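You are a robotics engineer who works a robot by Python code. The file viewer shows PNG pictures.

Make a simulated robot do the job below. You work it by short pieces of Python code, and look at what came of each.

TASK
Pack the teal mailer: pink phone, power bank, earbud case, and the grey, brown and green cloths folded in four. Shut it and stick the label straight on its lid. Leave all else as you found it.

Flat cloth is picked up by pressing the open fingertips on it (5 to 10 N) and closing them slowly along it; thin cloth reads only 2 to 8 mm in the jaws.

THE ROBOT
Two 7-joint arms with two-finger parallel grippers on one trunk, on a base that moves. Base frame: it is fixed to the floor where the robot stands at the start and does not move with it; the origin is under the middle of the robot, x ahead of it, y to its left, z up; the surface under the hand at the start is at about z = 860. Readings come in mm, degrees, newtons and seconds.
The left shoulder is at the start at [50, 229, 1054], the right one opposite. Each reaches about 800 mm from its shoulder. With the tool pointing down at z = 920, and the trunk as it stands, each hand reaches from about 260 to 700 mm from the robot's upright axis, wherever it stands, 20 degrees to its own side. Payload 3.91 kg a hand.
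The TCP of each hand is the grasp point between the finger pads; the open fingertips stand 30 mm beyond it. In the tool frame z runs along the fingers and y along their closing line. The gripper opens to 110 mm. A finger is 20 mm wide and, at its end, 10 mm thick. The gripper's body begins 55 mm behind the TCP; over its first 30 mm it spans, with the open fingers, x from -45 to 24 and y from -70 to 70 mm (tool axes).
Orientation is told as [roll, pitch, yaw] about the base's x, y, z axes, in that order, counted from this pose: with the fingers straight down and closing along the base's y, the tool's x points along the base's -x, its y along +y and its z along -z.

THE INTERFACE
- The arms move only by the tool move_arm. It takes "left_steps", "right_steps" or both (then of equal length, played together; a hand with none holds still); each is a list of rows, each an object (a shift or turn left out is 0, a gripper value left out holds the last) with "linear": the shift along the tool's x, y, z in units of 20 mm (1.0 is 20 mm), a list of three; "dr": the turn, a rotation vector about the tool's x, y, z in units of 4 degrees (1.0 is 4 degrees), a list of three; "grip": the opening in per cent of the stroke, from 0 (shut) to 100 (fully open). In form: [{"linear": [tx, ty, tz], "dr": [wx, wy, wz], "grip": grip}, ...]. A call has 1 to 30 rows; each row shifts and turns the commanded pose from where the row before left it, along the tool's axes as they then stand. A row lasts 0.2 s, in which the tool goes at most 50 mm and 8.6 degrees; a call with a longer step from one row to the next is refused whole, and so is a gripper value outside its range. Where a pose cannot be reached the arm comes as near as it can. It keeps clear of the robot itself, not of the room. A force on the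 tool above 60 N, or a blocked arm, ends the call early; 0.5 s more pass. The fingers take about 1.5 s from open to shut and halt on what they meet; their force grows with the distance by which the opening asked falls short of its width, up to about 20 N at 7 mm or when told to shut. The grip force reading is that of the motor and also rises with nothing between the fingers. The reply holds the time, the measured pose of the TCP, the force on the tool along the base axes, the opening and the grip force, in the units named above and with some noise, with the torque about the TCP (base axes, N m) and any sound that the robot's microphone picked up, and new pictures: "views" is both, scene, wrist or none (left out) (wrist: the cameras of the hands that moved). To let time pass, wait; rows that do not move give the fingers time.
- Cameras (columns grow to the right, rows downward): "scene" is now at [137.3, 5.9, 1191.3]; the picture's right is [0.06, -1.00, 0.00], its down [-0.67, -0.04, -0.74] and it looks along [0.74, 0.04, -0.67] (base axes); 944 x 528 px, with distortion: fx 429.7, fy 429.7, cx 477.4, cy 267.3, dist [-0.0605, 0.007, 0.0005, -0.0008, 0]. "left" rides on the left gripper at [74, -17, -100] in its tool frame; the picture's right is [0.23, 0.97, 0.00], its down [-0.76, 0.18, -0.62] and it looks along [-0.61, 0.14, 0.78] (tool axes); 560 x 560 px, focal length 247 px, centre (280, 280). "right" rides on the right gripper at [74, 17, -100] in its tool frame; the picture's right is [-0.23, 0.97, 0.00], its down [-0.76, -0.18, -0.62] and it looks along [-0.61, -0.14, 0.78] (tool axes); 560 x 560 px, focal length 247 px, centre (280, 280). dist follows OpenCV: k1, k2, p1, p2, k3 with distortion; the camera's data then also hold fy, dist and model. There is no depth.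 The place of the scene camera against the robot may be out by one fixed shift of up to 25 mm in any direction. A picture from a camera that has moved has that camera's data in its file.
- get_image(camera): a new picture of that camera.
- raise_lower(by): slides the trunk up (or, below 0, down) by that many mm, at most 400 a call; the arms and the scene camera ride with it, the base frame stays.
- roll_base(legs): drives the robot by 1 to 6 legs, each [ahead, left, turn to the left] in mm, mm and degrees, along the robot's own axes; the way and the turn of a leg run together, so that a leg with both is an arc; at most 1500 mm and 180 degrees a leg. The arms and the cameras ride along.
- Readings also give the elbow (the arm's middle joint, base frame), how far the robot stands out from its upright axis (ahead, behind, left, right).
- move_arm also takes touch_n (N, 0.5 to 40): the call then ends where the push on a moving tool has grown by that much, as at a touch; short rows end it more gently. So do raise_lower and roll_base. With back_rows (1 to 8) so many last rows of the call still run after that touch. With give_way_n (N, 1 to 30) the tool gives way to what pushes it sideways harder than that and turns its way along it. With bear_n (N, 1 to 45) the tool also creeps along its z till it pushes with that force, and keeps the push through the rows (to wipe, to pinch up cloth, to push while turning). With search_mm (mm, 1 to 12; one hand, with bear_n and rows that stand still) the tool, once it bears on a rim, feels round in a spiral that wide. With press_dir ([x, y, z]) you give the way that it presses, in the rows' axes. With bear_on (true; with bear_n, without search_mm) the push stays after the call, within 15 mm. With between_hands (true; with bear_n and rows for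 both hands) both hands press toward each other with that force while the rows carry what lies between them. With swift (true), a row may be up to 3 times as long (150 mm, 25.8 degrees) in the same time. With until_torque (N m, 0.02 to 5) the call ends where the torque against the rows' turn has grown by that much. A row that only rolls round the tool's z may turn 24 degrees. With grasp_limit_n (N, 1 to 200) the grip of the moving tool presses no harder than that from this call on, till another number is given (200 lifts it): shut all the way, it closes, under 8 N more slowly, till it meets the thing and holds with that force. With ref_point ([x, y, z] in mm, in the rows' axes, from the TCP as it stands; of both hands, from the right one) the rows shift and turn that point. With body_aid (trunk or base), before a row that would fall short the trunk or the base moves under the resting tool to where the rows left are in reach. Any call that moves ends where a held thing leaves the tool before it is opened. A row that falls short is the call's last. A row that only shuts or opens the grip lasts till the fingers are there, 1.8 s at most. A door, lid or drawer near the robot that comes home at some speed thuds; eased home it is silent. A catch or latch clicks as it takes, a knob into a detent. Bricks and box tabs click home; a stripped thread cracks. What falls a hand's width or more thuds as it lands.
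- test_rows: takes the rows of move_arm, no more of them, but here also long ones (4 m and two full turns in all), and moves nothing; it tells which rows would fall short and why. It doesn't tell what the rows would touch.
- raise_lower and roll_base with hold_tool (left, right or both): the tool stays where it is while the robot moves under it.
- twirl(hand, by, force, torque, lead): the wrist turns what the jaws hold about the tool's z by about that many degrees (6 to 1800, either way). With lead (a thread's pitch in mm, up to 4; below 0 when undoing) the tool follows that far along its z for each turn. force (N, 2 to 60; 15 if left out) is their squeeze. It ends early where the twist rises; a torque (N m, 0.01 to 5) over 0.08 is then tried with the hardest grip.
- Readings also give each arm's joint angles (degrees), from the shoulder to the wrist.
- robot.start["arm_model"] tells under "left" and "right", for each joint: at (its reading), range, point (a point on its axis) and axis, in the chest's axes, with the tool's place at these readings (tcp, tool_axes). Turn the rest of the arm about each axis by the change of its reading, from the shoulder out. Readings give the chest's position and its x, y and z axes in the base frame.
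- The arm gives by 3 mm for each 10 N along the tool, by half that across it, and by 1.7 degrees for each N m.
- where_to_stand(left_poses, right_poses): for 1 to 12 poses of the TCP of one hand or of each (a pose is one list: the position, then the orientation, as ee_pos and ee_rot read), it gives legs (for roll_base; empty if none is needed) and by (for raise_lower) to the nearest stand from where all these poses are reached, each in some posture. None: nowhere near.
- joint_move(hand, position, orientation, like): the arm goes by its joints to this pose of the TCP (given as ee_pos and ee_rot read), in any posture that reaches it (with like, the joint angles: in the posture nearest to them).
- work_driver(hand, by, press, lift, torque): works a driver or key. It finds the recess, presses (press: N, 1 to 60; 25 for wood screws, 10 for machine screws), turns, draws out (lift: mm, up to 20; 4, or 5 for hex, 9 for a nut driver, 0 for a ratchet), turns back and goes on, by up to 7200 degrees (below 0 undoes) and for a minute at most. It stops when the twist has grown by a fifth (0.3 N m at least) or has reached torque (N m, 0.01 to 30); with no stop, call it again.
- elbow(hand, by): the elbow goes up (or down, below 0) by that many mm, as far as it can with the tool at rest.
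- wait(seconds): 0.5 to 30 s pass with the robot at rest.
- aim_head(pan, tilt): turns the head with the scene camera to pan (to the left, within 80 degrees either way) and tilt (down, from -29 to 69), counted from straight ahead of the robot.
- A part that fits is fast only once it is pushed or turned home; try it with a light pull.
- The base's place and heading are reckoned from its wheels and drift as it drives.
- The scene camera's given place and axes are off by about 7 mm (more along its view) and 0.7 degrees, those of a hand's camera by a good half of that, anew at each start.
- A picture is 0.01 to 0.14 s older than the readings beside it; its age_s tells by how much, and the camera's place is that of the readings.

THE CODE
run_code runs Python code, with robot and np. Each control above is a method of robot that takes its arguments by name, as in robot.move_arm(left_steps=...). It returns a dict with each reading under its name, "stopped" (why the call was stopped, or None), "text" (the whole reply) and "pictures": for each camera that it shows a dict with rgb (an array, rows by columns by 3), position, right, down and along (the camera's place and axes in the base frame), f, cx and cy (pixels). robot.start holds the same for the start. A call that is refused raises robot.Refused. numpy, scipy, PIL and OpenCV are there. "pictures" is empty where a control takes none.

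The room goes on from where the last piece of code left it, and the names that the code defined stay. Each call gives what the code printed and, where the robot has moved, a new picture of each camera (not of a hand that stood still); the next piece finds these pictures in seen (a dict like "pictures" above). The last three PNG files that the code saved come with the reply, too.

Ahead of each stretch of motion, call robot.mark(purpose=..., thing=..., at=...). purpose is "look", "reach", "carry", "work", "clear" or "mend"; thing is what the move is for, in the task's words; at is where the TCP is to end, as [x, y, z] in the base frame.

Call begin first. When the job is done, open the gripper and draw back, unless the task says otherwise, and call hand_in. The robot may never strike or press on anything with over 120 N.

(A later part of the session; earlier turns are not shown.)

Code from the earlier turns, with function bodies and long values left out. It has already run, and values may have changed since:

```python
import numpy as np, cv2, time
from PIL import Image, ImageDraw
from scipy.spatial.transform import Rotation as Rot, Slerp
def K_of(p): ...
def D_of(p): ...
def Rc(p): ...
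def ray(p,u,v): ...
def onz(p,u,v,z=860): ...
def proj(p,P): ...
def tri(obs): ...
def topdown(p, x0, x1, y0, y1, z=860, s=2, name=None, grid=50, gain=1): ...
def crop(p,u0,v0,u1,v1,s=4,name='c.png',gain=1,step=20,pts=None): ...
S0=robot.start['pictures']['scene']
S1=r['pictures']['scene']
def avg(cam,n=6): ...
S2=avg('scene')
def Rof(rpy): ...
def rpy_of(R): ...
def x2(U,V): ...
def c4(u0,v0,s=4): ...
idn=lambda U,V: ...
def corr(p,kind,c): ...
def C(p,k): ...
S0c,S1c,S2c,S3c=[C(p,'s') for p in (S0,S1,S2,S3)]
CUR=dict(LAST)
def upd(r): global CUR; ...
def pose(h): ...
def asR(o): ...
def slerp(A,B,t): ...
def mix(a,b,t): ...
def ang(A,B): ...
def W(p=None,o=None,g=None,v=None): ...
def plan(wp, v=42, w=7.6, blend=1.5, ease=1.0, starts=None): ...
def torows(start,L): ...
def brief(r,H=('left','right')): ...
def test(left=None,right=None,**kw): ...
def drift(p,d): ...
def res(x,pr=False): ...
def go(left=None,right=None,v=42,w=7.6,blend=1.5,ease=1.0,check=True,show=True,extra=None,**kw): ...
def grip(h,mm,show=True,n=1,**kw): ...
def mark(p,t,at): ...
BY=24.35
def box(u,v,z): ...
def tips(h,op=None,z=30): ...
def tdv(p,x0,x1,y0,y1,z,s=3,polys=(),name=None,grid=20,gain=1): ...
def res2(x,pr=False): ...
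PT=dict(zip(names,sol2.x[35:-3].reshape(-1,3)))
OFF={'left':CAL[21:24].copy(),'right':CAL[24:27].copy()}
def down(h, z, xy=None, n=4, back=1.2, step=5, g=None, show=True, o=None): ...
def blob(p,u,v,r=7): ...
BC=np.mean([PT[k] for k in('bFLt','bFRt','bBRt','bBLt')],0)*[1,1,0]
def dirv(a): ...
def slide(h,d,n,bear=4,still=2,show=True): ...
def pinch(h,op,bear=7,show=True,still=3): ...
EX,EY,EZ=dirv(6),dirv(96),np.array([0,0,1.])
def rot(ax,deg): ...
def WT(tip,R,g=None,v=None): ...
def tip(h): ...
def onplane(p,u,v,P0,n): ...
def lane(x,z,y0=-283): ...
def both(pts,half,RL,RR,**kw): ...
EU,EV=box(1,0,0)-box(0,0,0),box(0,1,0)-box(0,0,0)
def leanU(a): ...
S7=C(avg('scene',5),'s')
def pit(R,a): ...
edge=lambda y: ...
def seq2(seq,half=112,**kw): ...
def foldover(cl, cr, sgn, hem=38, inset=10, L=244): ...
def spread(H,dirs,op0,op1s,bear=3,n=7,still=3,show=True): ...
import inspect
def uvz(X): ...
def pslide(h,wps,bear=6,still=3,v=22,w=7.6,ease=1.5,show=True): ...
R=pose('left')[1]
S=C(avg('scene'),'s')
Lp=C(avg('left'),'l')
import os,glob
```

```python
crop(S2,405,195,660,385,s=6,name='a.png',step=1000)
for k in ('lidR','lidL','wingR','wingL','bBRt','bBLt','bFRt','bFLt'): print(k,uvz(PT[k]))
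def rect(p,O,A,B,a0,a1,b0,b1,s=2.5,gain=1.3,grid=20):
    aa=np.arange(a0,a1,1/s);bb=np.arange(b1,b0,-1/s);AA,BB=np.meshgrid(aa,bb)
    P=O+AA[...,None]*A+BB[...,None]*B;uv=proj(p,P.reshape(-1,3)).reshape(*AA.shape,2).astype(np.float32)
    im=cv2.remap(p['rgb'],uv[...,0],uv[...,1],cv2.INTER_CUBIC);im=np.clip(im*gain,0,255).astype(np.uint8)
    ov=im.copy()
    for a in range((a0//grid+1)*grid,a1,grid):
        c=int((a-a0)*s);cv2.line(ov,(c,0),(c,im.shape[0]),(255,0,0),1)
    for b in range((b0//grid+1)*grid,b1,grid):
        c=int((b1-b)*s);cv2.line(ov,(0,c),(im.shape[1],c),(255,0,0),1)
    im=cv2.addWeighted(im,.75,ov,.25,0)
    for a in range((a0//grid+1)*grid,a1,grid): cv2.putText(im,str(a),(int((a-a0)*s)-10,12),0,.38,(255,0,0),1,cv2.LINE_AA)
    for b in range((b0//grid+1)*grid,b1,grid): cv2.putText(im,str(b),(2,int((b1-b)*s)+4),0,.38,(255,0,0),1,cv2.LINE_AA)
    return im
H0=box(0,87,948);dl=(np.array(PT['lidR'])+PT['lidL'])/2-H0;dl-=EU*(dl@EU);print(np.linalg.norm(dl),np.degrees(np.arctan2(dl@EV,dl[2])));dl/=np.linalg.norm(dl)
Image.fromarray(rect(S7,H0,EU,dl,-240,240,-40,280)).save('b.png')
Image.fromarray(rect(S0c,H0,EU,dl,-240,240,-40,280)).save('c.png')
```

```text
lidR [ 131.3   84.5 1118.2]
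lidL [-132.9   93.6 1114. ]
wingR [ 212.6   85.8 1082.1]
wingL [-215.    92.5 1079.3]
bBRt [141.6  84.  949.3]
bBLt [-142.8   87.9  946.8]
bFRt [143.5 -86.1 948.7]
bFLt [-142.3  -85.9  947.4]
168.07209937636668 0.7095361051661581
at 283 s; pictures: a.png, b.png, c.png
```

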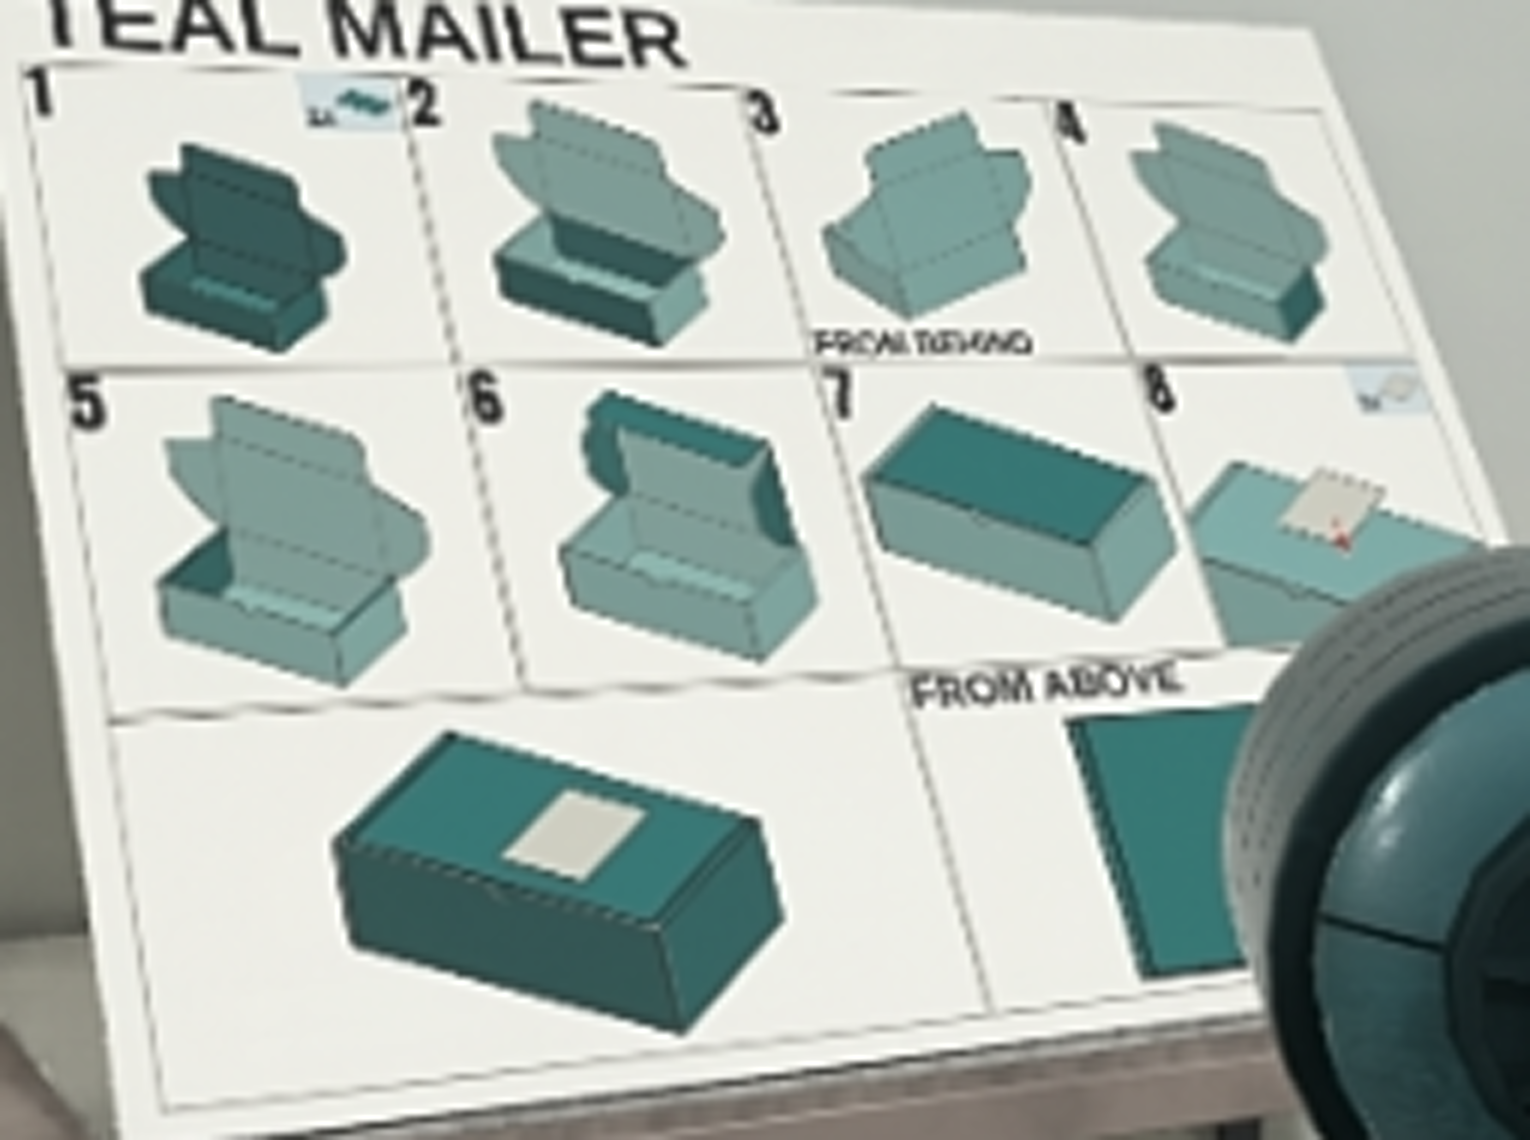

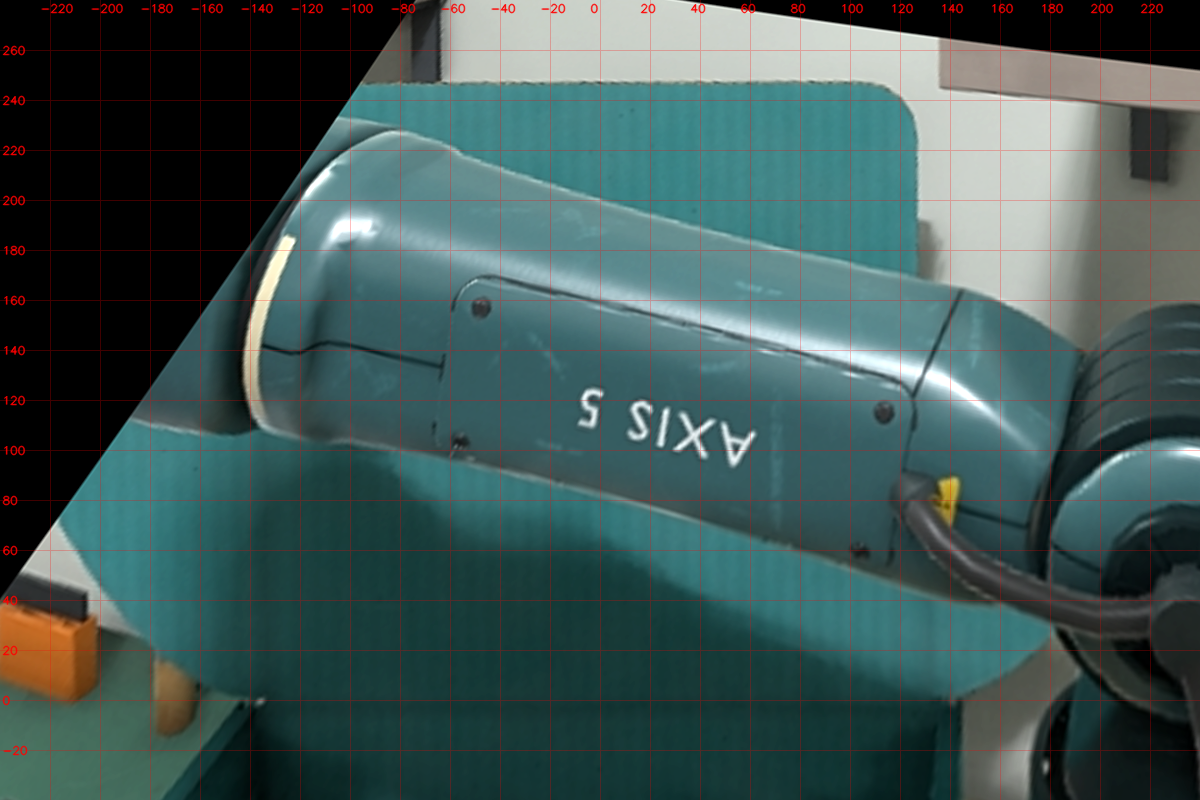

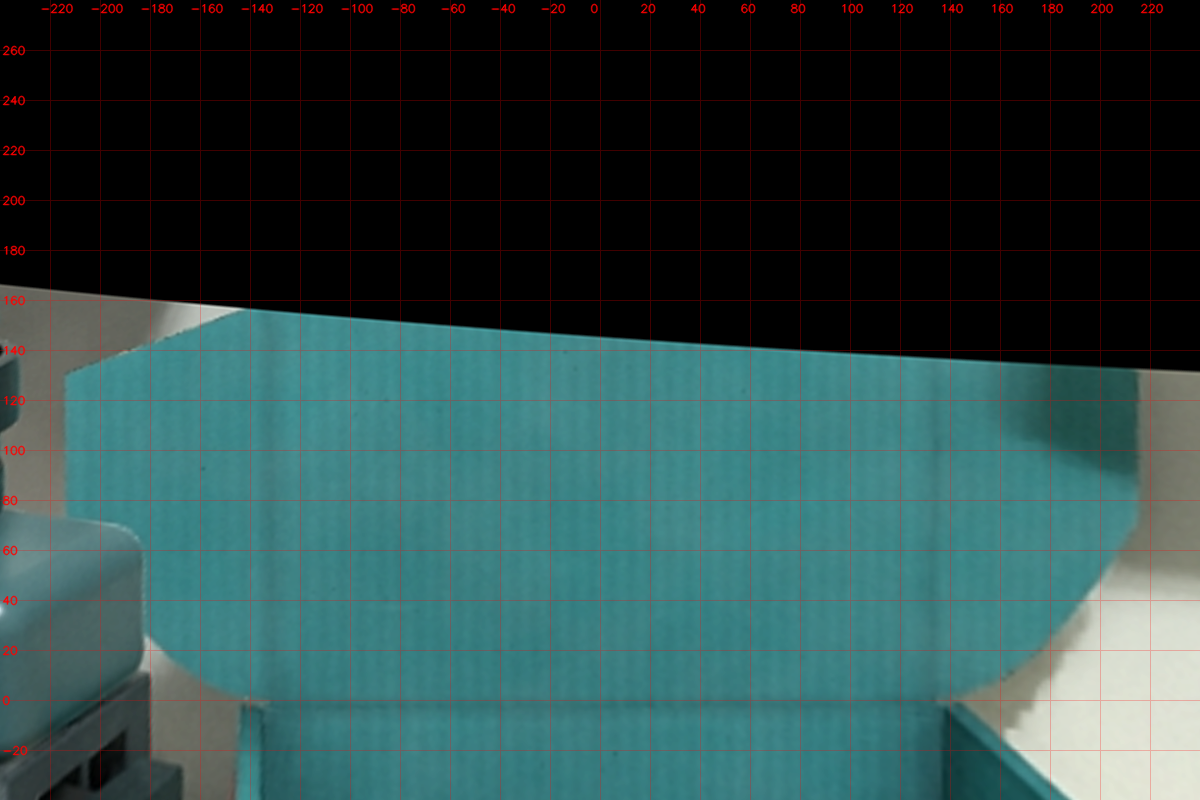

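```python
T0=np.array([358.7,130.4,0])
def ab(X): d=np.array(X)-T0;return np.round([d@EX,d@EY,X[2]],1)
def tb(a,b,z=0): return T0+a*EX+b*EY+[0,0,z]
print(EX,EY)
crop(S,60,370,300,528,s=5,name='a.png',gain=1.4)
for n,q,z in [('topBR',(242,391),929),('botBR',(266,420),857),('topBL',(130,396),929),('botFR',(241,523),857),('topFR',(207,505),929)]: print(n,ab(onz(S,*q,z)))
for k in PT: print(k,ab(PT[k]))
print(ab(np.array([207.4,-236.9,0])),ab(BC),ab(np.array([667,-68,1238])),ab(np.array([725,-552,1238])))
am=robot.start['arm_model'];print(am['left'])
```

```text
[0.99 0.1  0.  ] [-0.1   0.99  0.  ]
topBR [ 167.5 -129.8  929. ]
botBR [ 166.4 -128.5  857. ]
topBL [166.  -10.6 929. ]
botFR [  58.3 -129.7  857. ]
topFR [  58.4 -129.6  929. ]
labTL [140.5 -30.8 931.2]
labTR [ 141.8 -107.6  929.7]
labBR [  27.2 -107.3  928.9]
labBL [ 27.3 -31.3 928.7]
tabFL [  0.   -0.  852.6]
tabFR [   0.7 -719.3  854.4]
bFLt [180.4  40.1 947.4]
bFRt [ 270.2 -231.2  948.7]
bFLb [177.6  39.1 858.8]
bFRb [ 269.5 -232.2  858.7]
greyR [  66.  -638.9  857. ]
greyL [ 156.4 -447.5  859.7]
greenR [ 356.3 -732.5  851.3]
plate [ 15.2 290.1 819.8]
dot [  55.6 -171.4  863.1]
bBRt [ 431.1 -175.9  949.3]
bBLt [345.3  95.2 946.8]
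bBRin [ 434.1 -169.3  856. ]
red [183.3 335.1 818. ]
pink [233.5 500.2 814.9]
lidR [ 428.3 -166.  1118.2]
wingR [ 455.1 -242.8 1082.1]
lidL [ 353.8   87.6 1114. ]
wingL [ 326.8  165.2 1079.3]
brack [ 490.8 -240.  1146.2]
tabBR [ 485.4 -712.1  863.2]
bBLin [346.7  88.2 855.3]
[-188.9 -349.5    0. ] [306.7 -68.    0. ] [ 285.9 -229.5 1238. ] [ 293. -717. 1238.]
{'at': [119.5, 50.3, -94.55, 115.93, -64.87, 97.72, -113.8], 'range': [[-66.0, 170.0], [-23.0, 147.0], [-147.0, 147.0], [2.0, 144.0], [-164.0, 164.0], [-115.0, 115.0], [-172.0, 172.0]], 'point': [[50.0, 164.6, 0.0], [50.0, 229.0, 0.0], [101.7, 300.6, 29.3], [236.5, 454.8, 103.7], [290.3, 375.8, 125.5], [370.4, 190.3, 154.1], [370.3, 190.0, 99.1]], 'axis': [[0.0, -1.0, 0.0], [-0.4925, 0.0, 0.8703], [-0.5559, -0.7694, -0.3146], [0.4378, 0.0507, -0.8977], [-0.3924, 0.9091, -0.14], [0.9183, 0.396, -0.003], [0.0005, 0.0064, 1.0]], 'slides': [False, False, False, False, False, False, False], 'tcp': [370.3, 189.1, -35.9], 'tool_axes': [[-1.0, 0.0083, 0.0004], [0.0083, 0.9999, -0.0064], [-0.0005, -0.0064, -1.0]]}
at 283 s; pictures: a.png
```

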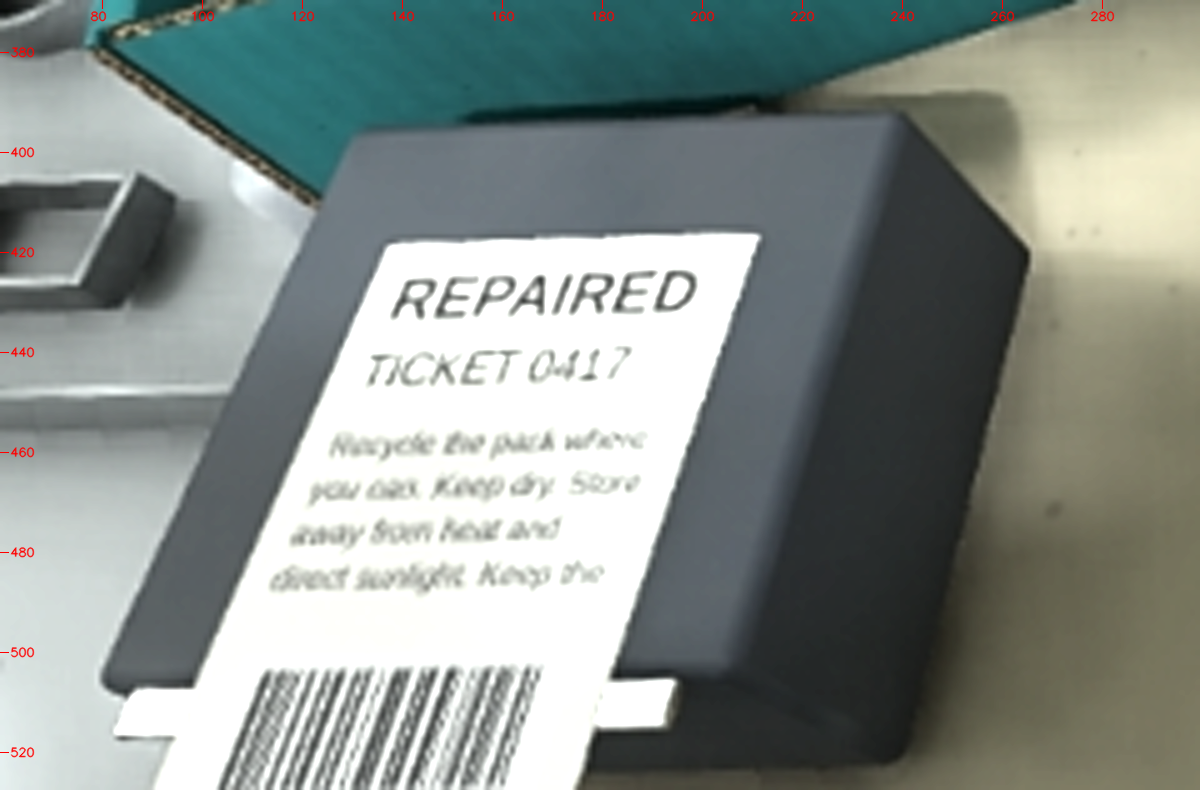

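```python
mark('reach','teal mailer',box(138.5,-32,955))
off=OFF['left']*[1,1,0]
r=go(left=[WT(box(95,-30,992)-off,leanU(-12),g=38),WT(box(139,-32,972)-off,leanU(-12),v=22),WT(box(138.5,-32,925)-off,leanU(0),v=16)],v=32,w=5)
S=C(avg('scene',2),'s');Lp=C(avg('left',2),'l')
```

```text
t=286.0 stopped=None
 left: [697.3, -46.8, 954.8] [0.1, 0.4, 24.4] F=[0.1, -0.1, -0.1] open=38.0 gf=0.0 q=[87.5, 31.2, -97.4, 86.5, -91.3, 81.4, -105.8]
 left joints allow a turn about the tool's z of: [60.0, -280.0]
at 286 s; pictures: scene, left
```

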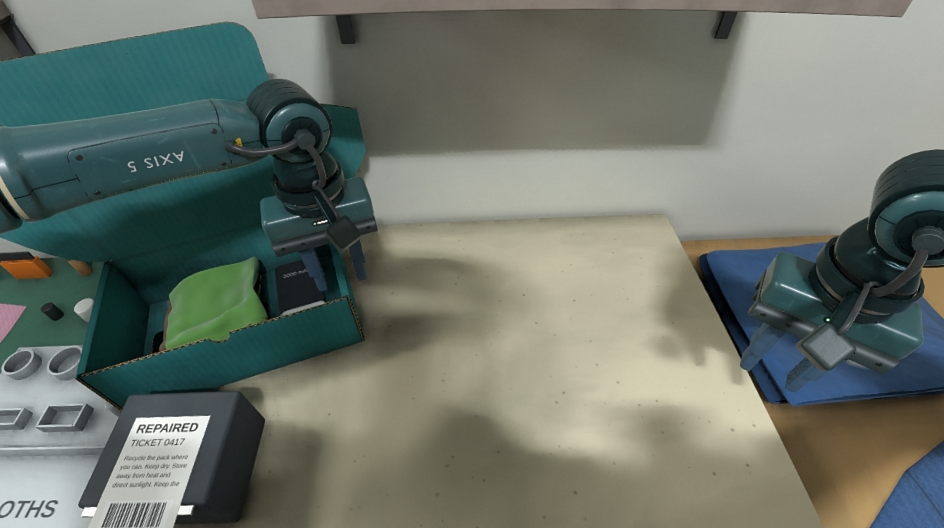

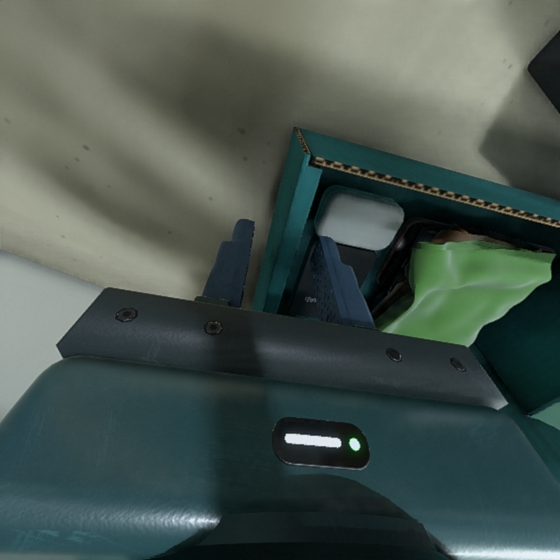

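```python
mark('carry','teal mailer',tb(104,-448,956))
r=grip('left',0,grasp_limit_n=20)
def hb(a,b,yaw,z=956.5,v=None):
    c=tb(a,b);return W(c+138.5*dirv(yaw-90)-32*dirv(yaw)+[0,0,z]-off,yaw,v=v)
r=go(left=[hb(309,-100,20),hb(306,-200,10),hb(280,-285,7)],v=18,w=3,ease=2)
S=C(avg('scene',2),'s');Lp=C(avg('left',2),'l')
```

```text
t=286.7 stopped=None
 left: [697.5, -47.3, 954.6] [-0.1, 0.4, 24.3] F=[0.4, -1.2, -0.4] open=9.4 gf=19.4 q=[87.5, 31.2, -97.4, 86.6, -91.3, 81.3, -105.8]
 left joints allow a turn about the tool's z of: [60.0, -280.0]
t=290.8 stopped=None
 left: [652.4, -265.6, 955.8] [-0.1, 0.2, 7.3] F=[0.0, 0.8, -1.0] open=9.1 gf=20.1 q=[86.1, 0.8, -96.2, 78.3, -92.4, 83.0, -100.6]
 left joints allow a turn about the tool's z of: [70.0, -270.0]
at 291 s; pictures: scene, left
```

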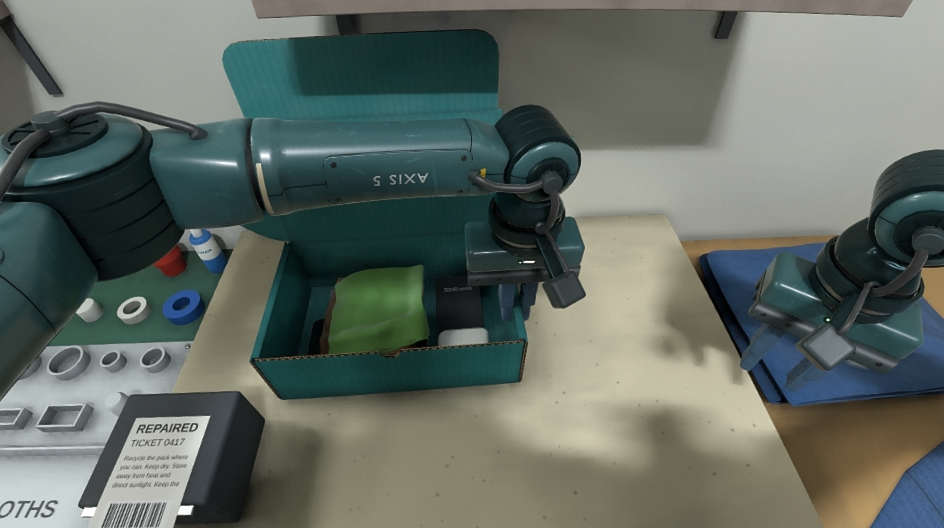

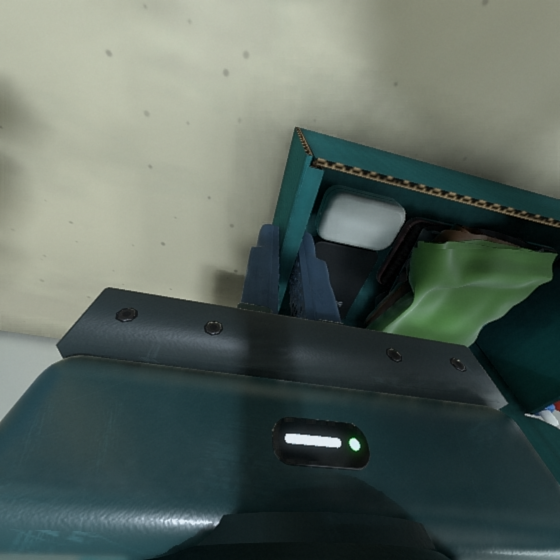

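```python
from scipy.optimize import least_squares
def fk(h,q,pts=False):
    m=am[h];T=np.eye(4);out=[]
    for i in range(7):
        a=np.array(m['axis'][i]);p=np.array(m['point'][i]);out.append(T[:3,:3]@p+T[:3,3])
        Ri=Rot.from_rotvec(a/np.linalg.norm(a)*np.radians(q[i]-m['at'][i])).as_matrix();Ti=np.eye(4);Ti[:3,:3]=Ri;Ti[:3,3]=p-Ri@p;T=T@Ti
    P=T[:3,:3]@np.array(m['tcp'])+T[:3,3];R=T[:3,:3]@np.array(m['tool_axes']).T
    return (P,R,out) if pts else (P,R)
cp=np.array(CUR['chest position']);ca=np.array(CUR['chest axes']).T
P_,R_=fk('left',CUR['left_joint angles']);print(cp+ca@P_,np.round(ca@R_,2),np.round(pose('left')[1],2))
def ik(h,p,R,chest,yaw,q0,wq=0.02):
    Cc=rot(EZ,yaw);pl=Cc.T@(np.array(p)-chest);Rl=Cc.T@R;rg=np.array(am[h]['range'])
    def f(q):
        P,Q=fk(h,q);return np.concatenate([P-pl,np.degrees(Rot.from_matrix(Q.T@Rl).as_rotvec())*3,wq*(q-q0)])
    s=least_squares(f,np.clip(q0,rg[:,0]+3.1,rg[:,1]-3.1),bounds=(rg[:,0]+3,rg[:,1]-3));e=f(s.x)
    P,Q,pts=fk(h,s.x,True)
    return s.x,np.linalg.norm(e[:3]),np.linalg.norm(e[3:6])/3,chest+Cc@pts[3]
def Rzy(z,y):
    z=np.array(z,float);z/=np.linalg.norm(z);y=np.array(y,float);y-=z*(y@z);y/=np.linalg.norm(y);return np.stack([np.cross(y,z),y,z],1)
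def Rfork(psi,s=1,EVV=EX):   # tool axis psi from straight down, pointing away from the robot; closing in the vertical plane
    d=EVV*np.sin(np.radians(psi))-EZ*np.cos(np.radians(psi));n=-EVV*np.cos(np.radians(psi))-EZ*np.sin(np.radians(psi));return Rzy(d,s*n)
for ba,bb,cz in [(-340,-270,1208),(-400,-270,1208),(-400,-270,1130)]:
  ch=tb(ba,bb,cz);print('base',ba,bb,cz)
  for s in (1,-1):
    q=np.array(CUR['left_joint angles']);print(' s',s,'cam dir',np.round(Rfork(90,s)[:,0],1))
    cr=tb(223,-290,1116)
    for nm,psi,phi in [('f0',35,0),('f1',35,35),('f2',65,65),('f3',95,95),('f4',95,140)]:
        R=Rfork(psi,s);t=cr+50*(-EX*np.sin(np.radians(phi))+EZ*np.cos(np.radians(phi)))
        q,e,eo,el=ik('left',t-30*R[:,2],R,ch,6,q);print('  ',nm,np.round(q),round(e,1),round(eo,1),ab(el))
    for nm,psi,t in [('lab',90,tb(48,-69,933)),('put',80,tb(95,-330,965))]:
        R=Rfork(psi,s);q,e,eo,el=ik('left',t-30*R[:,2],R,ch,6,q);print('  ',nm,np.round(q),round(e,1),round(eo,1),ab(el))
```

```text
[ 653.05 -265.07  955.5 ] [[-0.99 -0.13 -0.  ]
 [-0.13  0.99 -0.  ]
 [ 0.   -0.   -1.  ]] [[-0.99 -0.13 -0.  ]
 [-0.13  0.99 -0.  ]
 [ 0.   -0.   -1.  ]]
base -340 -270 1208
 s 1 cam dir [ 0.1 -1.  -0. ]
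   f0 [ 103.    9.  -81.   84. -112.   92.  -18.] 0.0 0.0 [  10.4   -9.7 1280.6]
   f1 [ 103.   11.  -81.   91. -112.   94.  -12.] 0.0 0.0 [  10.    -1.1 1278.1]
   f2 [  99.   13.  -94.  114. -146.   97.   10.] 0.0 0.0 [  13.     7.4 1256.8]
   f3 [ 113.   -7. -132.  114. -161.  105.   50.] 0.0 0.0 [  -4.1  -94.6 1317. ]
   f4 [ 111.  -11. -138.  108. -161.  103.   55.] 0.0 0.0 [  -2.4 -113.6 1300.5]
   lab [  96.   15. -144.  136. -161.  112.   60.] 42.6 28.0 [  12.    30.4 1222. ]
   put [  91.  -16. -132.  108. -160.  111.   50.] 0.0 0.0 [   4.6 -139.3 1198.2]
 s -1 cam dir [-0.1  1.   0. ]
   f0 [ 140.    1. -129.   96.  -90.   49. -169.] 15.3 13.3 [ -82.5  -52.4 1438.9]
   f1 [ 139.    3. -125.  100.  -90.   54. -169.] 12.2 10.4 [ -79.3  -40.8 1436.3]
   f2 [ 138.   -3. -128.  114. -123.   66. -140.] 0.0 0.0 [ -75.8  -72.7 1430.8]
   f3 [ 126.  -20. -141.  114. -146.   97. -114.] 0.0 0.0 [ -47.9 -158.8 1363. ]
   f4 [ 117.  -19. -144.  108. -152.   99. -116.] 0.0 0.0 [ -24.3 -151.2 1325.3]
   lab [  96.   15. -144.  136. -161.  112. -120.] 42.6 28.0 [  12.    30.5 1222. ]
   put [  91.  -16. -132.  108. -160.  111. -130.] 0.0 0.0 [   4.6 -139.1 1198.3]
base -400 -270 1208
 s 1 cam dir [ 0.1 -1.  -0. ]
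   f0 [ 104.    5.  -86.   67. -110.   84.  -27.] 0.0 0.0 [ -49.6  -34.2 1287.1]
   f1 [ 104.    8.  -86.   77. -110.   86.  -21.] 0.0 0.0 [ -50.   -18.5 1285.6]
   f2 [  99.   13.  -96.  103. -147.   87.    5.] 0.0 0.0 [ -47.     8.4 1256. ]
   f3 [ 115.   -8. -137.  103. -161.   93.   51.] 0.0 0.0 [ -66.6  -97.4 1322.3]
   f4 [ 111.  -12. -143.   97. -161.   91.   56.] 0.0 0.0 [ -63.6 -116.7 1301.6]
   lab [  95.   13. -144.  125. -161.  112.   60.] 35.6 25.5 [ -45.3   19.2 1217. ]
   put [  93.  -13. -133.  100. -161.  100.   48.] 0.0 0.0 [ -51.1 -125.8 1212.1]
 s -1 cam dir [-0.1  1.   0. ]
   f0 [ 139.   -5. -139.   87.  -90.   38. -169.] 20.0 17.8 [-137.8  -81.9 1431.2]
   f1 [ 140.   -3. -135.   92.  -90.   43. -169.] 16.9 14.9 [-139.1  -70.7 1434.2]
   f2 [ 139.   -7. -137.  103. -122.   53. -142.] 0.0 0.0 [-136.7  -94.5 1427.5]
   f3 [ 121.  -16. -144.  103. -153.   89. -119.] 0.0 0.0 [ -88.7 -135.5 1346.9]
   f4 [ 112.  -13. -144.   97. -160.   90. -123.] 0.0 0.0 [ -66.2 -122.1 1305.1]
   lab [  95.   13. -144.  125. -161.  112. -120.] 35.6 25.5 [ -45.4   19.3 1217. ]
   put [  93.  -13. -133.  100. -161.  100. -132.] 0.0 0.0 [ -51.1 -125.7 1212.2]
base -400 -270 1130
 s 1 cam dir [ 0.1 -1.  -0. ]
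   f0 [ 114.    1.  -86.   57. -102.   87.  -34.] 0.0 0.0 [ -66.1  -54.2 1255.6]
   f1 [ 114.    5.  -86.   68. -102.   89.  -28.] 0.0 0.0 [ -66.1  -33.6 1256. ]
   f2 [ 110.   13.  -93.  100. -136.   86.    0.] 0.0 0.0 [ -61.1    8.  1233.2]
   f3 [ 119.    1. -126.  107. -161.   91.   38.] 0.0 0.0 [ -74.   -50.9 1272.4]
   f4 [ 118.   -3. -133.  102. -161.   89.   45.] 0.0 0.0 [ -71.3  -74.1 1263.2]
   lab [ 108.   17. -144.  137. -161.  112.   58.] 31.3 19.8 [ -59.2   36.2 1207.3]
   put [ 105.  -10. -126.  108. -154.  100.   44.] 0.0 0.0 [ -54.4 -109.8 1196.5]
 s -1 cam dir [-0.1  1.   0. ]
   f0 [ 144.   -2. -135.   87.  -90.   42. -169.] 27.5 24.2 [-157.8  -65.8 1372.9]
   f1 [ 144.    1. -130.   91.  -90.   48. -169.] 24.6 21.4 [-157.7  -52.2 1373.8]
   f2 [ 147.   -4. -133.  100. -109.   50. -156.] 0.0 0.0 [-168.7  -74.7 1380. ]
   f3 [ 136.  -15. -142.  107. -145.   80. -120.] 0.0 0.0 [-133.8 -132.9 1333.3]
   f4 [ 129.  -15. -144.  103. -150.   82. -120.] 0.0 0.0 [-108.4 -133.2 1302.3]
   lab [ 108.   17. -144.  137. -161.  112. -122.] 31.4 19.8 [ -59.2   36.3 1207.4]
   put [ 105.  -10. -126.  108. -154.  100. -136.] 0.0 0.0 [ -54.4 -109.7 1196.5]
at 291 s; pictures: none, as the robot has not moved
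```

```python
def sd(a): return np.sin(np.radians(a))
def cd(a): return np.cos(np.radians(a))
def Rfl(psi,gam,s=1,V=EX):   # closing normal to a plane psi from upright; tool slanted by gam toward +u in that plane
    U=np.cross(V,EZ);d=V*sd(psi)-EZ*cd(psi);n=-V*cd(psi)-EZ*sd(psi);return Rzy(d*cd(gam)+U*sd(gam),s*n)
def Raz(az,pit_,roll,V=EX):  # tool pointing at azimuth az from V (left +), pitched down; roll 0: camera on top, closing level
    L=np.cross(EZ,V);h=V*cd(az)+L*sd(az);z=h*cd(pit_)-EZ*sd(pit_);x=h*sd(pit_)+EZ*cd(pit_);R=np.stack([x,np.cross(z,x),z],1);return rot(z,roll)@R
ac,bc=150,-300
for ba,bb,cz in [(-340,-280,1208),(-400,-280,1208)]:
    ch=tb(ba,bb,cz);print('base',ba,bb,cz)
    q=np.array(CUR['left_joint angles']);cr=tb(ac+87,bc+20,1116)
    for nm,psi,phi in [('f0',35,0),('f2',65,65),('f3',95,95),('f4',95,140)]:
        R=Rfl(psi,35);t=cr+50*(-EX*sd(phi)+EZ*cd(phi))
        q,e,eo,el=ik('left',t-30*R[:,2],R,ch,6,q);print('  L',nm,np.round(q),round(e,1),round(eo,1),ab(el),np.round(R[:,0],1))
    for rl in (0,180):
      qq=q
      for nm,az,t in [('w0',-60,tb(ac+130,bc+200,1035)),('w1',-92,tb(ac+57,bc+124,1035)),('w2',-92,tb(ac,bc+124,1010))]:
        R=Raz(az,15,rl);qq,e,eo,el=ik('left',t-30*R[:,2],R,ch,6,qq);print('  L',rl,nm,np.round(qq),round(e,1),round(eo,1),ab(el))
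    for rl in (0,180):
      qq=np.array(CUR['right_joint angles'])
      for nm,az,t in [('w0',60,tb(ac+130,bc-200,1035)),('w1',92,tb(ac+57,bc-124,1035)),('w2',92,tb(ac,bc-124,1010))]:
        R=Raz(az,15,rl);qq,e,eo,el=ik('right',t-30*R[:,2],R,ch,6,qq);print('  R',rl,nm,np.round(qq),round(e,1),round(eo,1),ab(el))
    for az in (0,30):
     for rl in (90,-90):
      qq=np.array(CUR['right_joint angles'])
      for nm,pt,t in [('lab',0,tb(45,-69,931)),('put',10,tb(ac-42,bc-20,965))]:
        R=Raz(az,pt,rl);qq,e,eo,el=ik('right',t-30*R[:,2],R,ch,6,qq);print('  R',az,rl,nm,np.round(qq),round(e,1),round(eo,1),ab(el),np.round(R[:,0],1))
```

```text
base -340 -280 1208
  L f0 [  89.   30.  -70.   93. -100.   63.  -38.] 0.0 0.0 [ -12.4   88.5 1212. ] [-0.2 -0.8  0.5]
  L f2 [  71.   38.  -67.  121. -147.   55.  -24.] 0.0 0.0 [ -46.2  125.5 1131. ] [-0.4 -0.9  0.2]
  L f3 [  14.    5.  -24.  121. -161.   37.  -97.] 0.0 0.0 [-196.8  -31.9  912.2] [-0.5 -0.9 -0. ]
  L f4 [  14.    7.  -25.  115. -159.   30.  -98.] 0.0 0.0 [-199.   -20.5  912.5] [-0.5 -0.9 -0. ]
  L 0 w0 [  36.   17.    4.   79. -101.   77.  -59.] 0.0 0.0 [-101.8   42.2  979.1]
  L 0 w1 [ 43.  13.  -3.  69. -90.  99. -70.] 0.0 0.0 [-71.2  20.2 999.3]
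  L 0 w2 [ 30.  14.  -0.  85. -88.  99. -66.] 0.0 0.0 [-122.6   26.4  958. ]
  L 180 w0 [  95.   51. -120.   79. -161.  -35. -113.] 0.0 0.0 [ -82.7  180.2 1216.2]
  L 180 w1 [  99.   37. -132.   69. -161.  -64. -116.] 0.0 0.0 [ -34.9  124.1 1235.5]
  L 180 w2 [ 101.   44. -135.   85. -161.  -56. -123.] 0.0 0.0 [ -59.5  155.1 1238.1]
  R 0 w0 [ 63.  55. -69.  75. -30.  43. -82.] 0.0 0.0 [-116.6 -753.8 1127.6]
  R 0 w1 [ 67.  45. -72.  66. -30.  72. -90.] 0.0 0.0 [ -74.1 -715.5 1123. ]
  R 0 w2 [ 60.  54. -72.  82. -29.  64. -92.] 0.0 0.0 [-116.6 -749.9 1116.5]
  R 180 w0 [  98.   53. -126.   75. -158.  -41. -114.] 0.0 0.0 [ -88.9 -745.2 1224.6]
  R 180 w1 [ 100.   39. -134.   66. -161.  -70. -117.] 0.0 0.0 [ -42.8 -695.  1236. ]
  R 180 w2 [ 103.   47. -139.   82. -161.  -62. -124.] 0.0 0.0 [ -69.8 -725.3 1242.4]
  R 0 90 lab [  81.  -20. -118.   96. -161.   99. -148.] 54.9 25.8 [  -9.9 -386.4 1153.1] [ 0.1 -1.   0. ]
  R 0 90 put [ 100.   -8. -144.  122. -161.  109. -116.] 0.5 0.3 [  13.7 -454.2 1243. ] [ 0.1 -1.   0. ]
  R 0 -90 lab [  81.  -20. -118.   96. -161.   99.   32.] 54.9 25.8 [  -9.9 -386.4 1153.1] [-0.1  1.   0. ]
  R 0 -90 put [ 100.   -8. -144.  122. -161.  109.   64.] 0.5 0.3 [  13.8 -454.3 1243. ] [-0.1  1.   0. ]
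  R 30 90 lab [  93.  -20. -124.  103. -161.   82. -146.] 32.1 25.1 [  -4.2 -387.5 1211. ] [ 0.6 -0.8 -0. ]
  R 30 90 put [ 113.   -6. -144.  130. -161.   89. -122.] 32.9 21.7 [  -0.7 -465.1 1312.3] [ 0.6 -0.8  0. ]
  R 30 -90 lab [ -17.  -20.  -45.   90. -127.  -11. -169.] 3.8 3.2 [-362.6 -389.7  930.6] [-0.6  0.8 -0. ]
  R 30 -90 put [ -19.  -17.   -9.  128. -148.   44. -139.] 0.0 0.0 [-369.1 -413.9  923.1] [-0.6  0.8  0. ]
base -400 -280 1208
  L f0 [ 92.  24. -73.  76. -93.  60. -50.] 0.0 0.0 [ -59.8   58.5 1224.8] [-0.2 -0.8  0.5]
  L f2 [  72.   34.  -67.  108. -142.   48.  -33.] 0.0 0.0 [ -94.2  108.9 1133.7] [-0.4 -0.9  0.2]
  L f3 [  27.   12.  -30.  109. -161.   30.  -86.] 0.0 0.0 [-198.     2.9  942.5] [-0.5 -0.9 -0. ]
  L f4 [  26.   13.  -32.  102. -160.   23.  -87.] 0.0 0.0 [-198.9    7.3  942.9] [-0.5 -0.9 -0. ]
  L 0 w0 [  48.   16.    0.   58. -100.   75.  -68.] 0.0 0.0 [-114.8   34.  1023.7]
  L 0 w1 [ 57.  11.  -5.  43. -94.  99. -82.] 0.0 0.0 [ -83.     6.4 1059.8]
  L 0 w2 [ 42.  12.  -2.  66. -92. 100. -74.] 0.0 0.0 [-133.7   14.8  994.9]
  L 180 w0 [  91.   40. -119.   58. -161.  -44. -108.] 0.0 0.0 [-100.7  134.4 1204.1]
  L 180 w1 [  91.   26. -128.   43. -161.  -77. -111.] 0.0 0.0 [ -63.7   69.4 1201.6]
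  L 180 w2 [  95.   36. -131.   66. -161.  -65. -118.] 0.0 0.0 [ -89.3  117.7 1218.4]
  R 0 w0 [ 66.  42. -64.  53. -36.  53. -83.] 0.0 0.0 [-125.3 -703.3 1117.3]
  R 0 w1 [ 71.  30. -67.  38. -35.  85. -94.] 0.0 0.0 [ -84.4 -646.8 1124.8]
  R 0 w2 [ 62.  43. -66.  63. -34.  74. -92.] 0.0 0.0 [-133.2 -704.9 1102.8]
  R 180 w0 [  94.   40. -127.   53. -154.  -51. -110.] 0.0 0.0 [-101.8 -695.7 1211.6]
  R 180 w1 [  90.   27. -129.   38. -161.  -83. -111.] 0.0 0.0 [ -67.6 -637.7 1196. ]
  R 180 w2 [  95.   38. -133.   63. -161.  -71. -119.] 0.0 0.0 [ -96.8 -688.6 1218.6]
  R 0 90 lab [  83.  -20. -120.   88. -161.   92. -148.] 47.9 22.8 [ -68.  -386.7 1163. ] [ 0.1 -1.   0. ]
  R 0 90 put [ 102.   -5. -144.  113. -161.   97. -120.] 2.8 2.1 [ -45.8 -469.5 1257. ] [ 0.1 -1.   0. ]
  R 0 -90 lab [  83.  -20. -120.   88. -161.   92.   32.] 47.8 22.8 [ -68.  -386.7 1163. ] [-0.1  1.   0. ]
  R 0 -90 put [ 102.   -5. -144.  113. -161.   97.   60.] 2.8 2.1 [ -45.8 -469.5 1256.9] [-0.1  1.   0. ]
  R 30 90 lab [  95.  -20. -128.   95. -161.   75. -144.] 26.8 23.6 [ -64.1 -388.1 1218.7] [ 0.6 -0.8 -0. ]
  R 30 90 put [ 114.    0. -144.  120. -161.   75. -130.] 29.0 24.4 [ -59.7 -498.3 1318.1] [ 0.6 -0.8  0. ]
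  R 30 -90 lab [  -5.  -20.  -43.   82. -119.  -12. -169.] 4.7 4.3 [-361.1 -390.3  921.2] [-0.6  0.8 -0. ]
  R 30 -90 put [  -7.  -17.   -6.  118. -149.   45. -136.] 0.0 0.0 [-365.8 -418.3  911.3] [-0.6  0.8  0. ]
at 291 s; pictures: none, as the robot has not moved
```

```python
mark('carry','teal mailer',tb(108,-472,956))
r=go(left=[hb(276,-333,6,z=956)],v=16,w=3,ease=1.5,show=False)
r=upd(robot.roll_base(legs=[[-135,0,0]]));brief(r);print(r['robot x, y, heading'])
```

```text
t=293.9 stopped=None
 left: [515.8, -327.5, 955.1] [0.0, 0.0, 5.9] F=[0.0, 0.1, -0.4] open=9.1 gf=20.7 q=[85.6, -8.1, -96.0, 69.9, -92.3, 83.4, -101.5]
 right: [436.0, -533.8, 978.7] [0.1, 0.0, -30.2] F=[0.4, 0.0, -0.4] open=34.1 gf=0.0 q=[94.7, 80.0, -103.1, 128.8, -94.7, 82.8, -95.1]
[73.0, -250.2, 5.6]
at 294 s; pictures: scene, right, left
```

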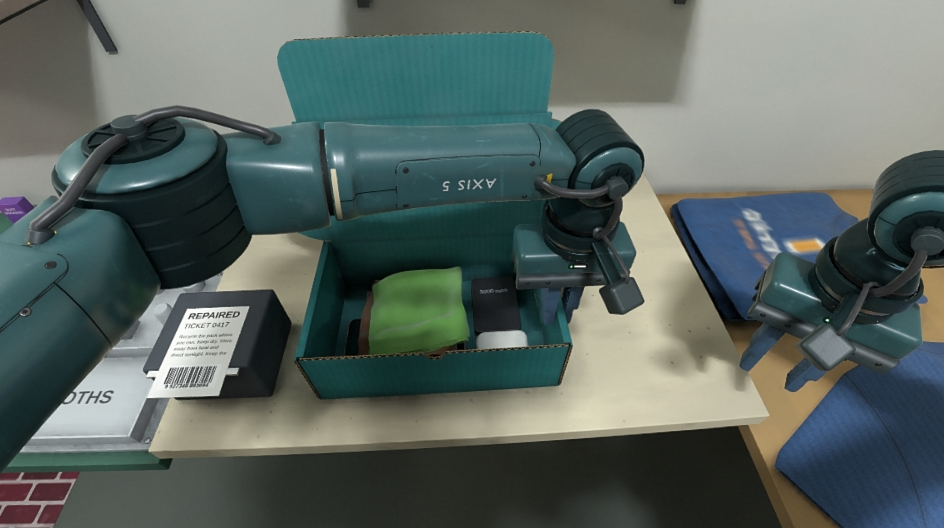

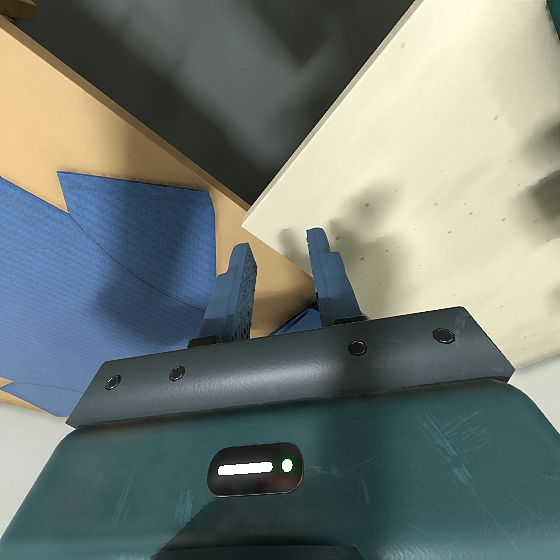

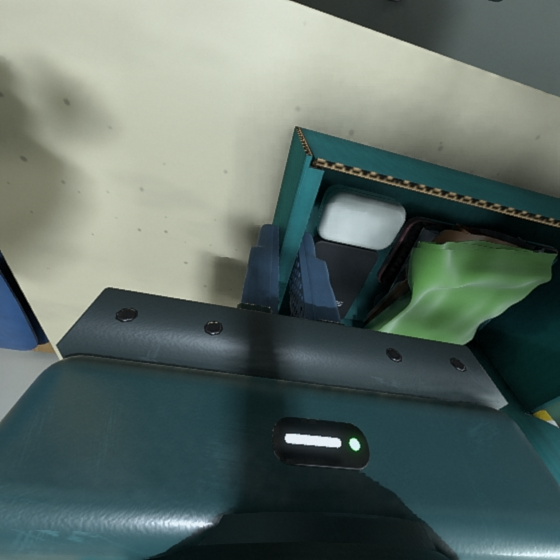

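```python
S=C(avg('scene',8),'s');Lp=C(avg('left',3),'l');SB0=S;LB0=Lp
ims=[crop(S,280,335,340,410,s=8,name=None,gain=1.5,step=10),crop(S,535,330,595,405,s=8,name=None,gain=1.5,step=10)]
Image.fromarray(np.hstack(ims)).save('a.png')
ims=[crop(S,265,25,345,135,s=7,name=None,gain=1.3,step=10),crop(S,500,25,580,135,s=7,name=None,gain=1.3,step=10)]
Image.fromarray(np.hstack(ims)).save('b.png')
print(S['position'])
```

```text
[ 219.66 -246.81 1336.45]
at 294 s; pictures: a.png, b.png
```

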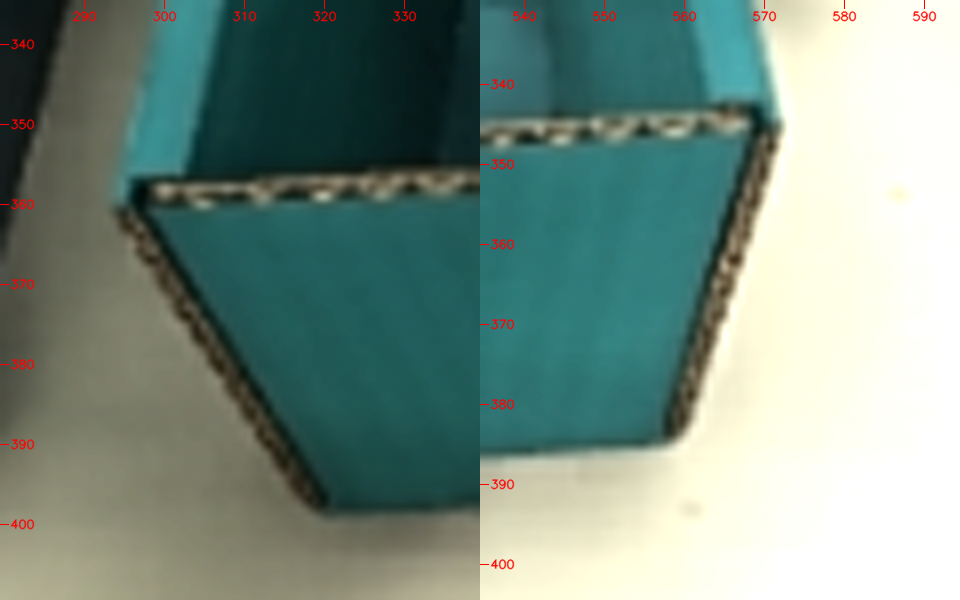

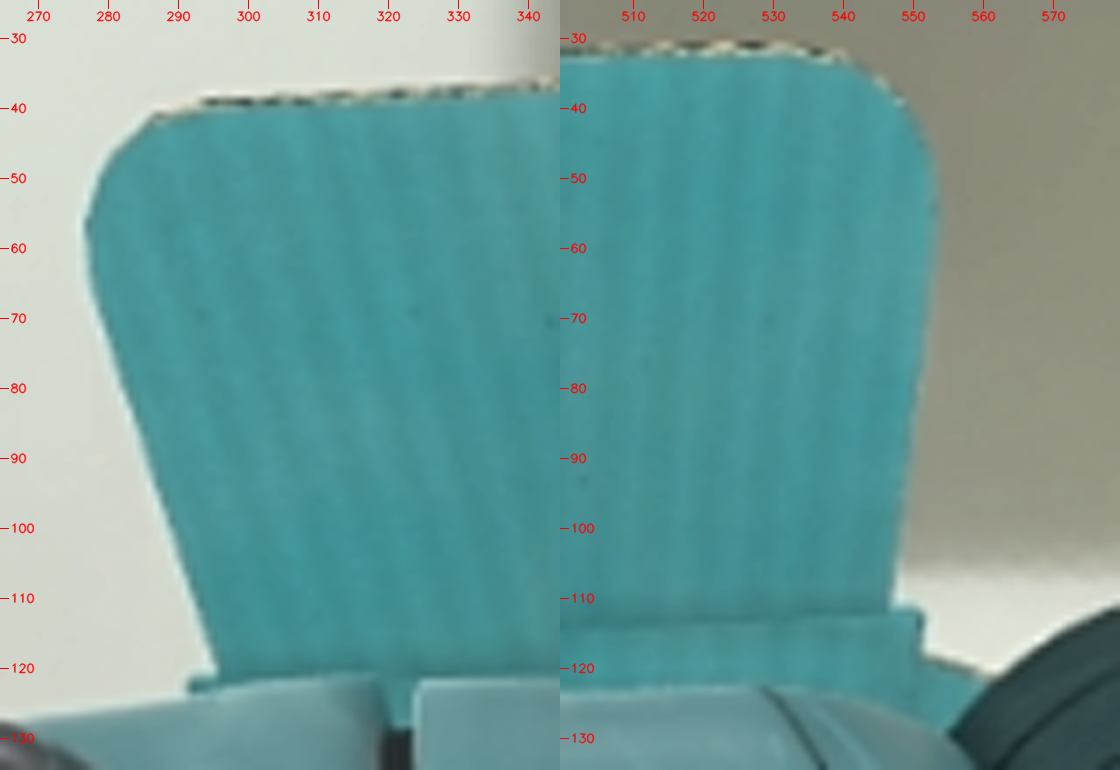

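```python
FLt=onz(S,293.7,360,948);FRt=onz(S,572.3,345,948);FLb=onz(S,319,399,857);FRb=onz(S,560,384.7,857)
print(FLt,FRt,np.linalg.norm(FLt-FRt),FLb,FRb,np.linalg.norm(FLb-FRb))
print(tri([(S,572.3,345),(Lp,294.5,127.5)]))
d=FLt-FRt;BY=float(np.degrees(np.arctan2(d[1],d[0]))-90);EV=dirv(BY);EU=dirv(BY-90)
BC=(FLt+FRt)/2*[1,1,0]+86*EV;print(BY,BC,ab(BC),uvz(tip('left')+OFF['left']))
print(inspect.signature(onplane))
def onv(p,u,v,vv):
    o,dd=ray(p,u,v);t=(vv-(o-BC)@EV)/(dd@EV);return uvz(o+dd*t)
for vv in (82,86,90): print(vv,[onv(S,*q,vv).tolist() for q in [(291.5,121.5),(551,111.5),(300,40),(530,32.5),(277,58),(553.5,52)]])
```

```text
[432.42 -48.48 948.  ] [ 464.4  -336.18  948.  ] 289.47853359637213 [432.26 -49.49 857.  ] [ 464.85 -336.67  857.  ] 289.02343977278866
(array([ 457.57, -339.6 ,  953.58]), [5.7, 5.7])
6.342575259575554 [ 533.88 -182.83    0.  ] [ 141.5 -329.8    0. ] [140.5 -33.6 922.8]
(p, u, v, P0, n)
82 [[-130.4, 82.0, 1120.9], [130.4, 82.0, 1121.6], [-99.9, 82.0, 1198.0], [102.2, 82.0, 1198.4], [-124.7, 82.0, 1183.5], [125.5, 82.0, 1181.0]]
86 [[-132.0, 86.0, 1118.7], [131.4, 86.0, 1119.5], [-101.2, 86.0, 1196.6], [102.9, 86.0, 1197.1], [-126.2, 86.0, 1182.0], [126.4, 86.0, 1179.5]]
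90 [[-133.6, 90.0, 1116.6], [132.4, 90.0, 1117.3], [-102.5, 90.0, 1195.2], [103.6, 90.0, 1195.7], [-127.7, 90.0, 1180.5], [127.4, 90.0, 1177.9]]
at 294 s; pictures: none, as the robot has not moved
```

```python
BC=BC+1.0*EU-0.8*EV
oL=OFF['left'].copy()
GAM=50
def RF(psi,gam=GAM): return Rfl(psi,gam,1,EV)
CRV,CRZ=87.5,1119.
def flap(r,phi,u,cv=CRV,cz=CRZ): return box(u,cv-r*sd(phi),cz+r*cd(phi))
gp=flap(52,0,-100)-oL;R0_=RF(0)
pre=gp-55*R0_[:,2]
mark('clear','teal mailer',box(130,-33,1015))
grip('left',28,show=False)
t=tip('left')
WL=[WT(t+[0,0,52],BY,v=22),WT(box(-40,-15,1110),slerp(asR(BY),R0_,.55),g=34),WT(pre-42*EV+[0,0,4],slerp(asR(BY),R0_,.95)),WT(pre,R0_,v=22)]
mark('reach','lid flap of the teal mailer',gp-30*R0_[:,2])
r=go(left=WL,v=42)
S=C(avg('scene',6),'s');Lp=C(avg('left',3),'l')
```

```text
t=299.3 stopped=None
 left: [602.2, -11.8, 1227.9] [0.0, 50.2, 96.1] F=[-0.6, -0.1, -0.4] open=34.3 gf=0.2 q=[93.6, 42.2, -67.3, 67.4, -53.2, 88.3, -56.2]
 left joints allow a turn about the tool's z of: [120.0, -260.0]
at 299 s; pictures: scene, left
```

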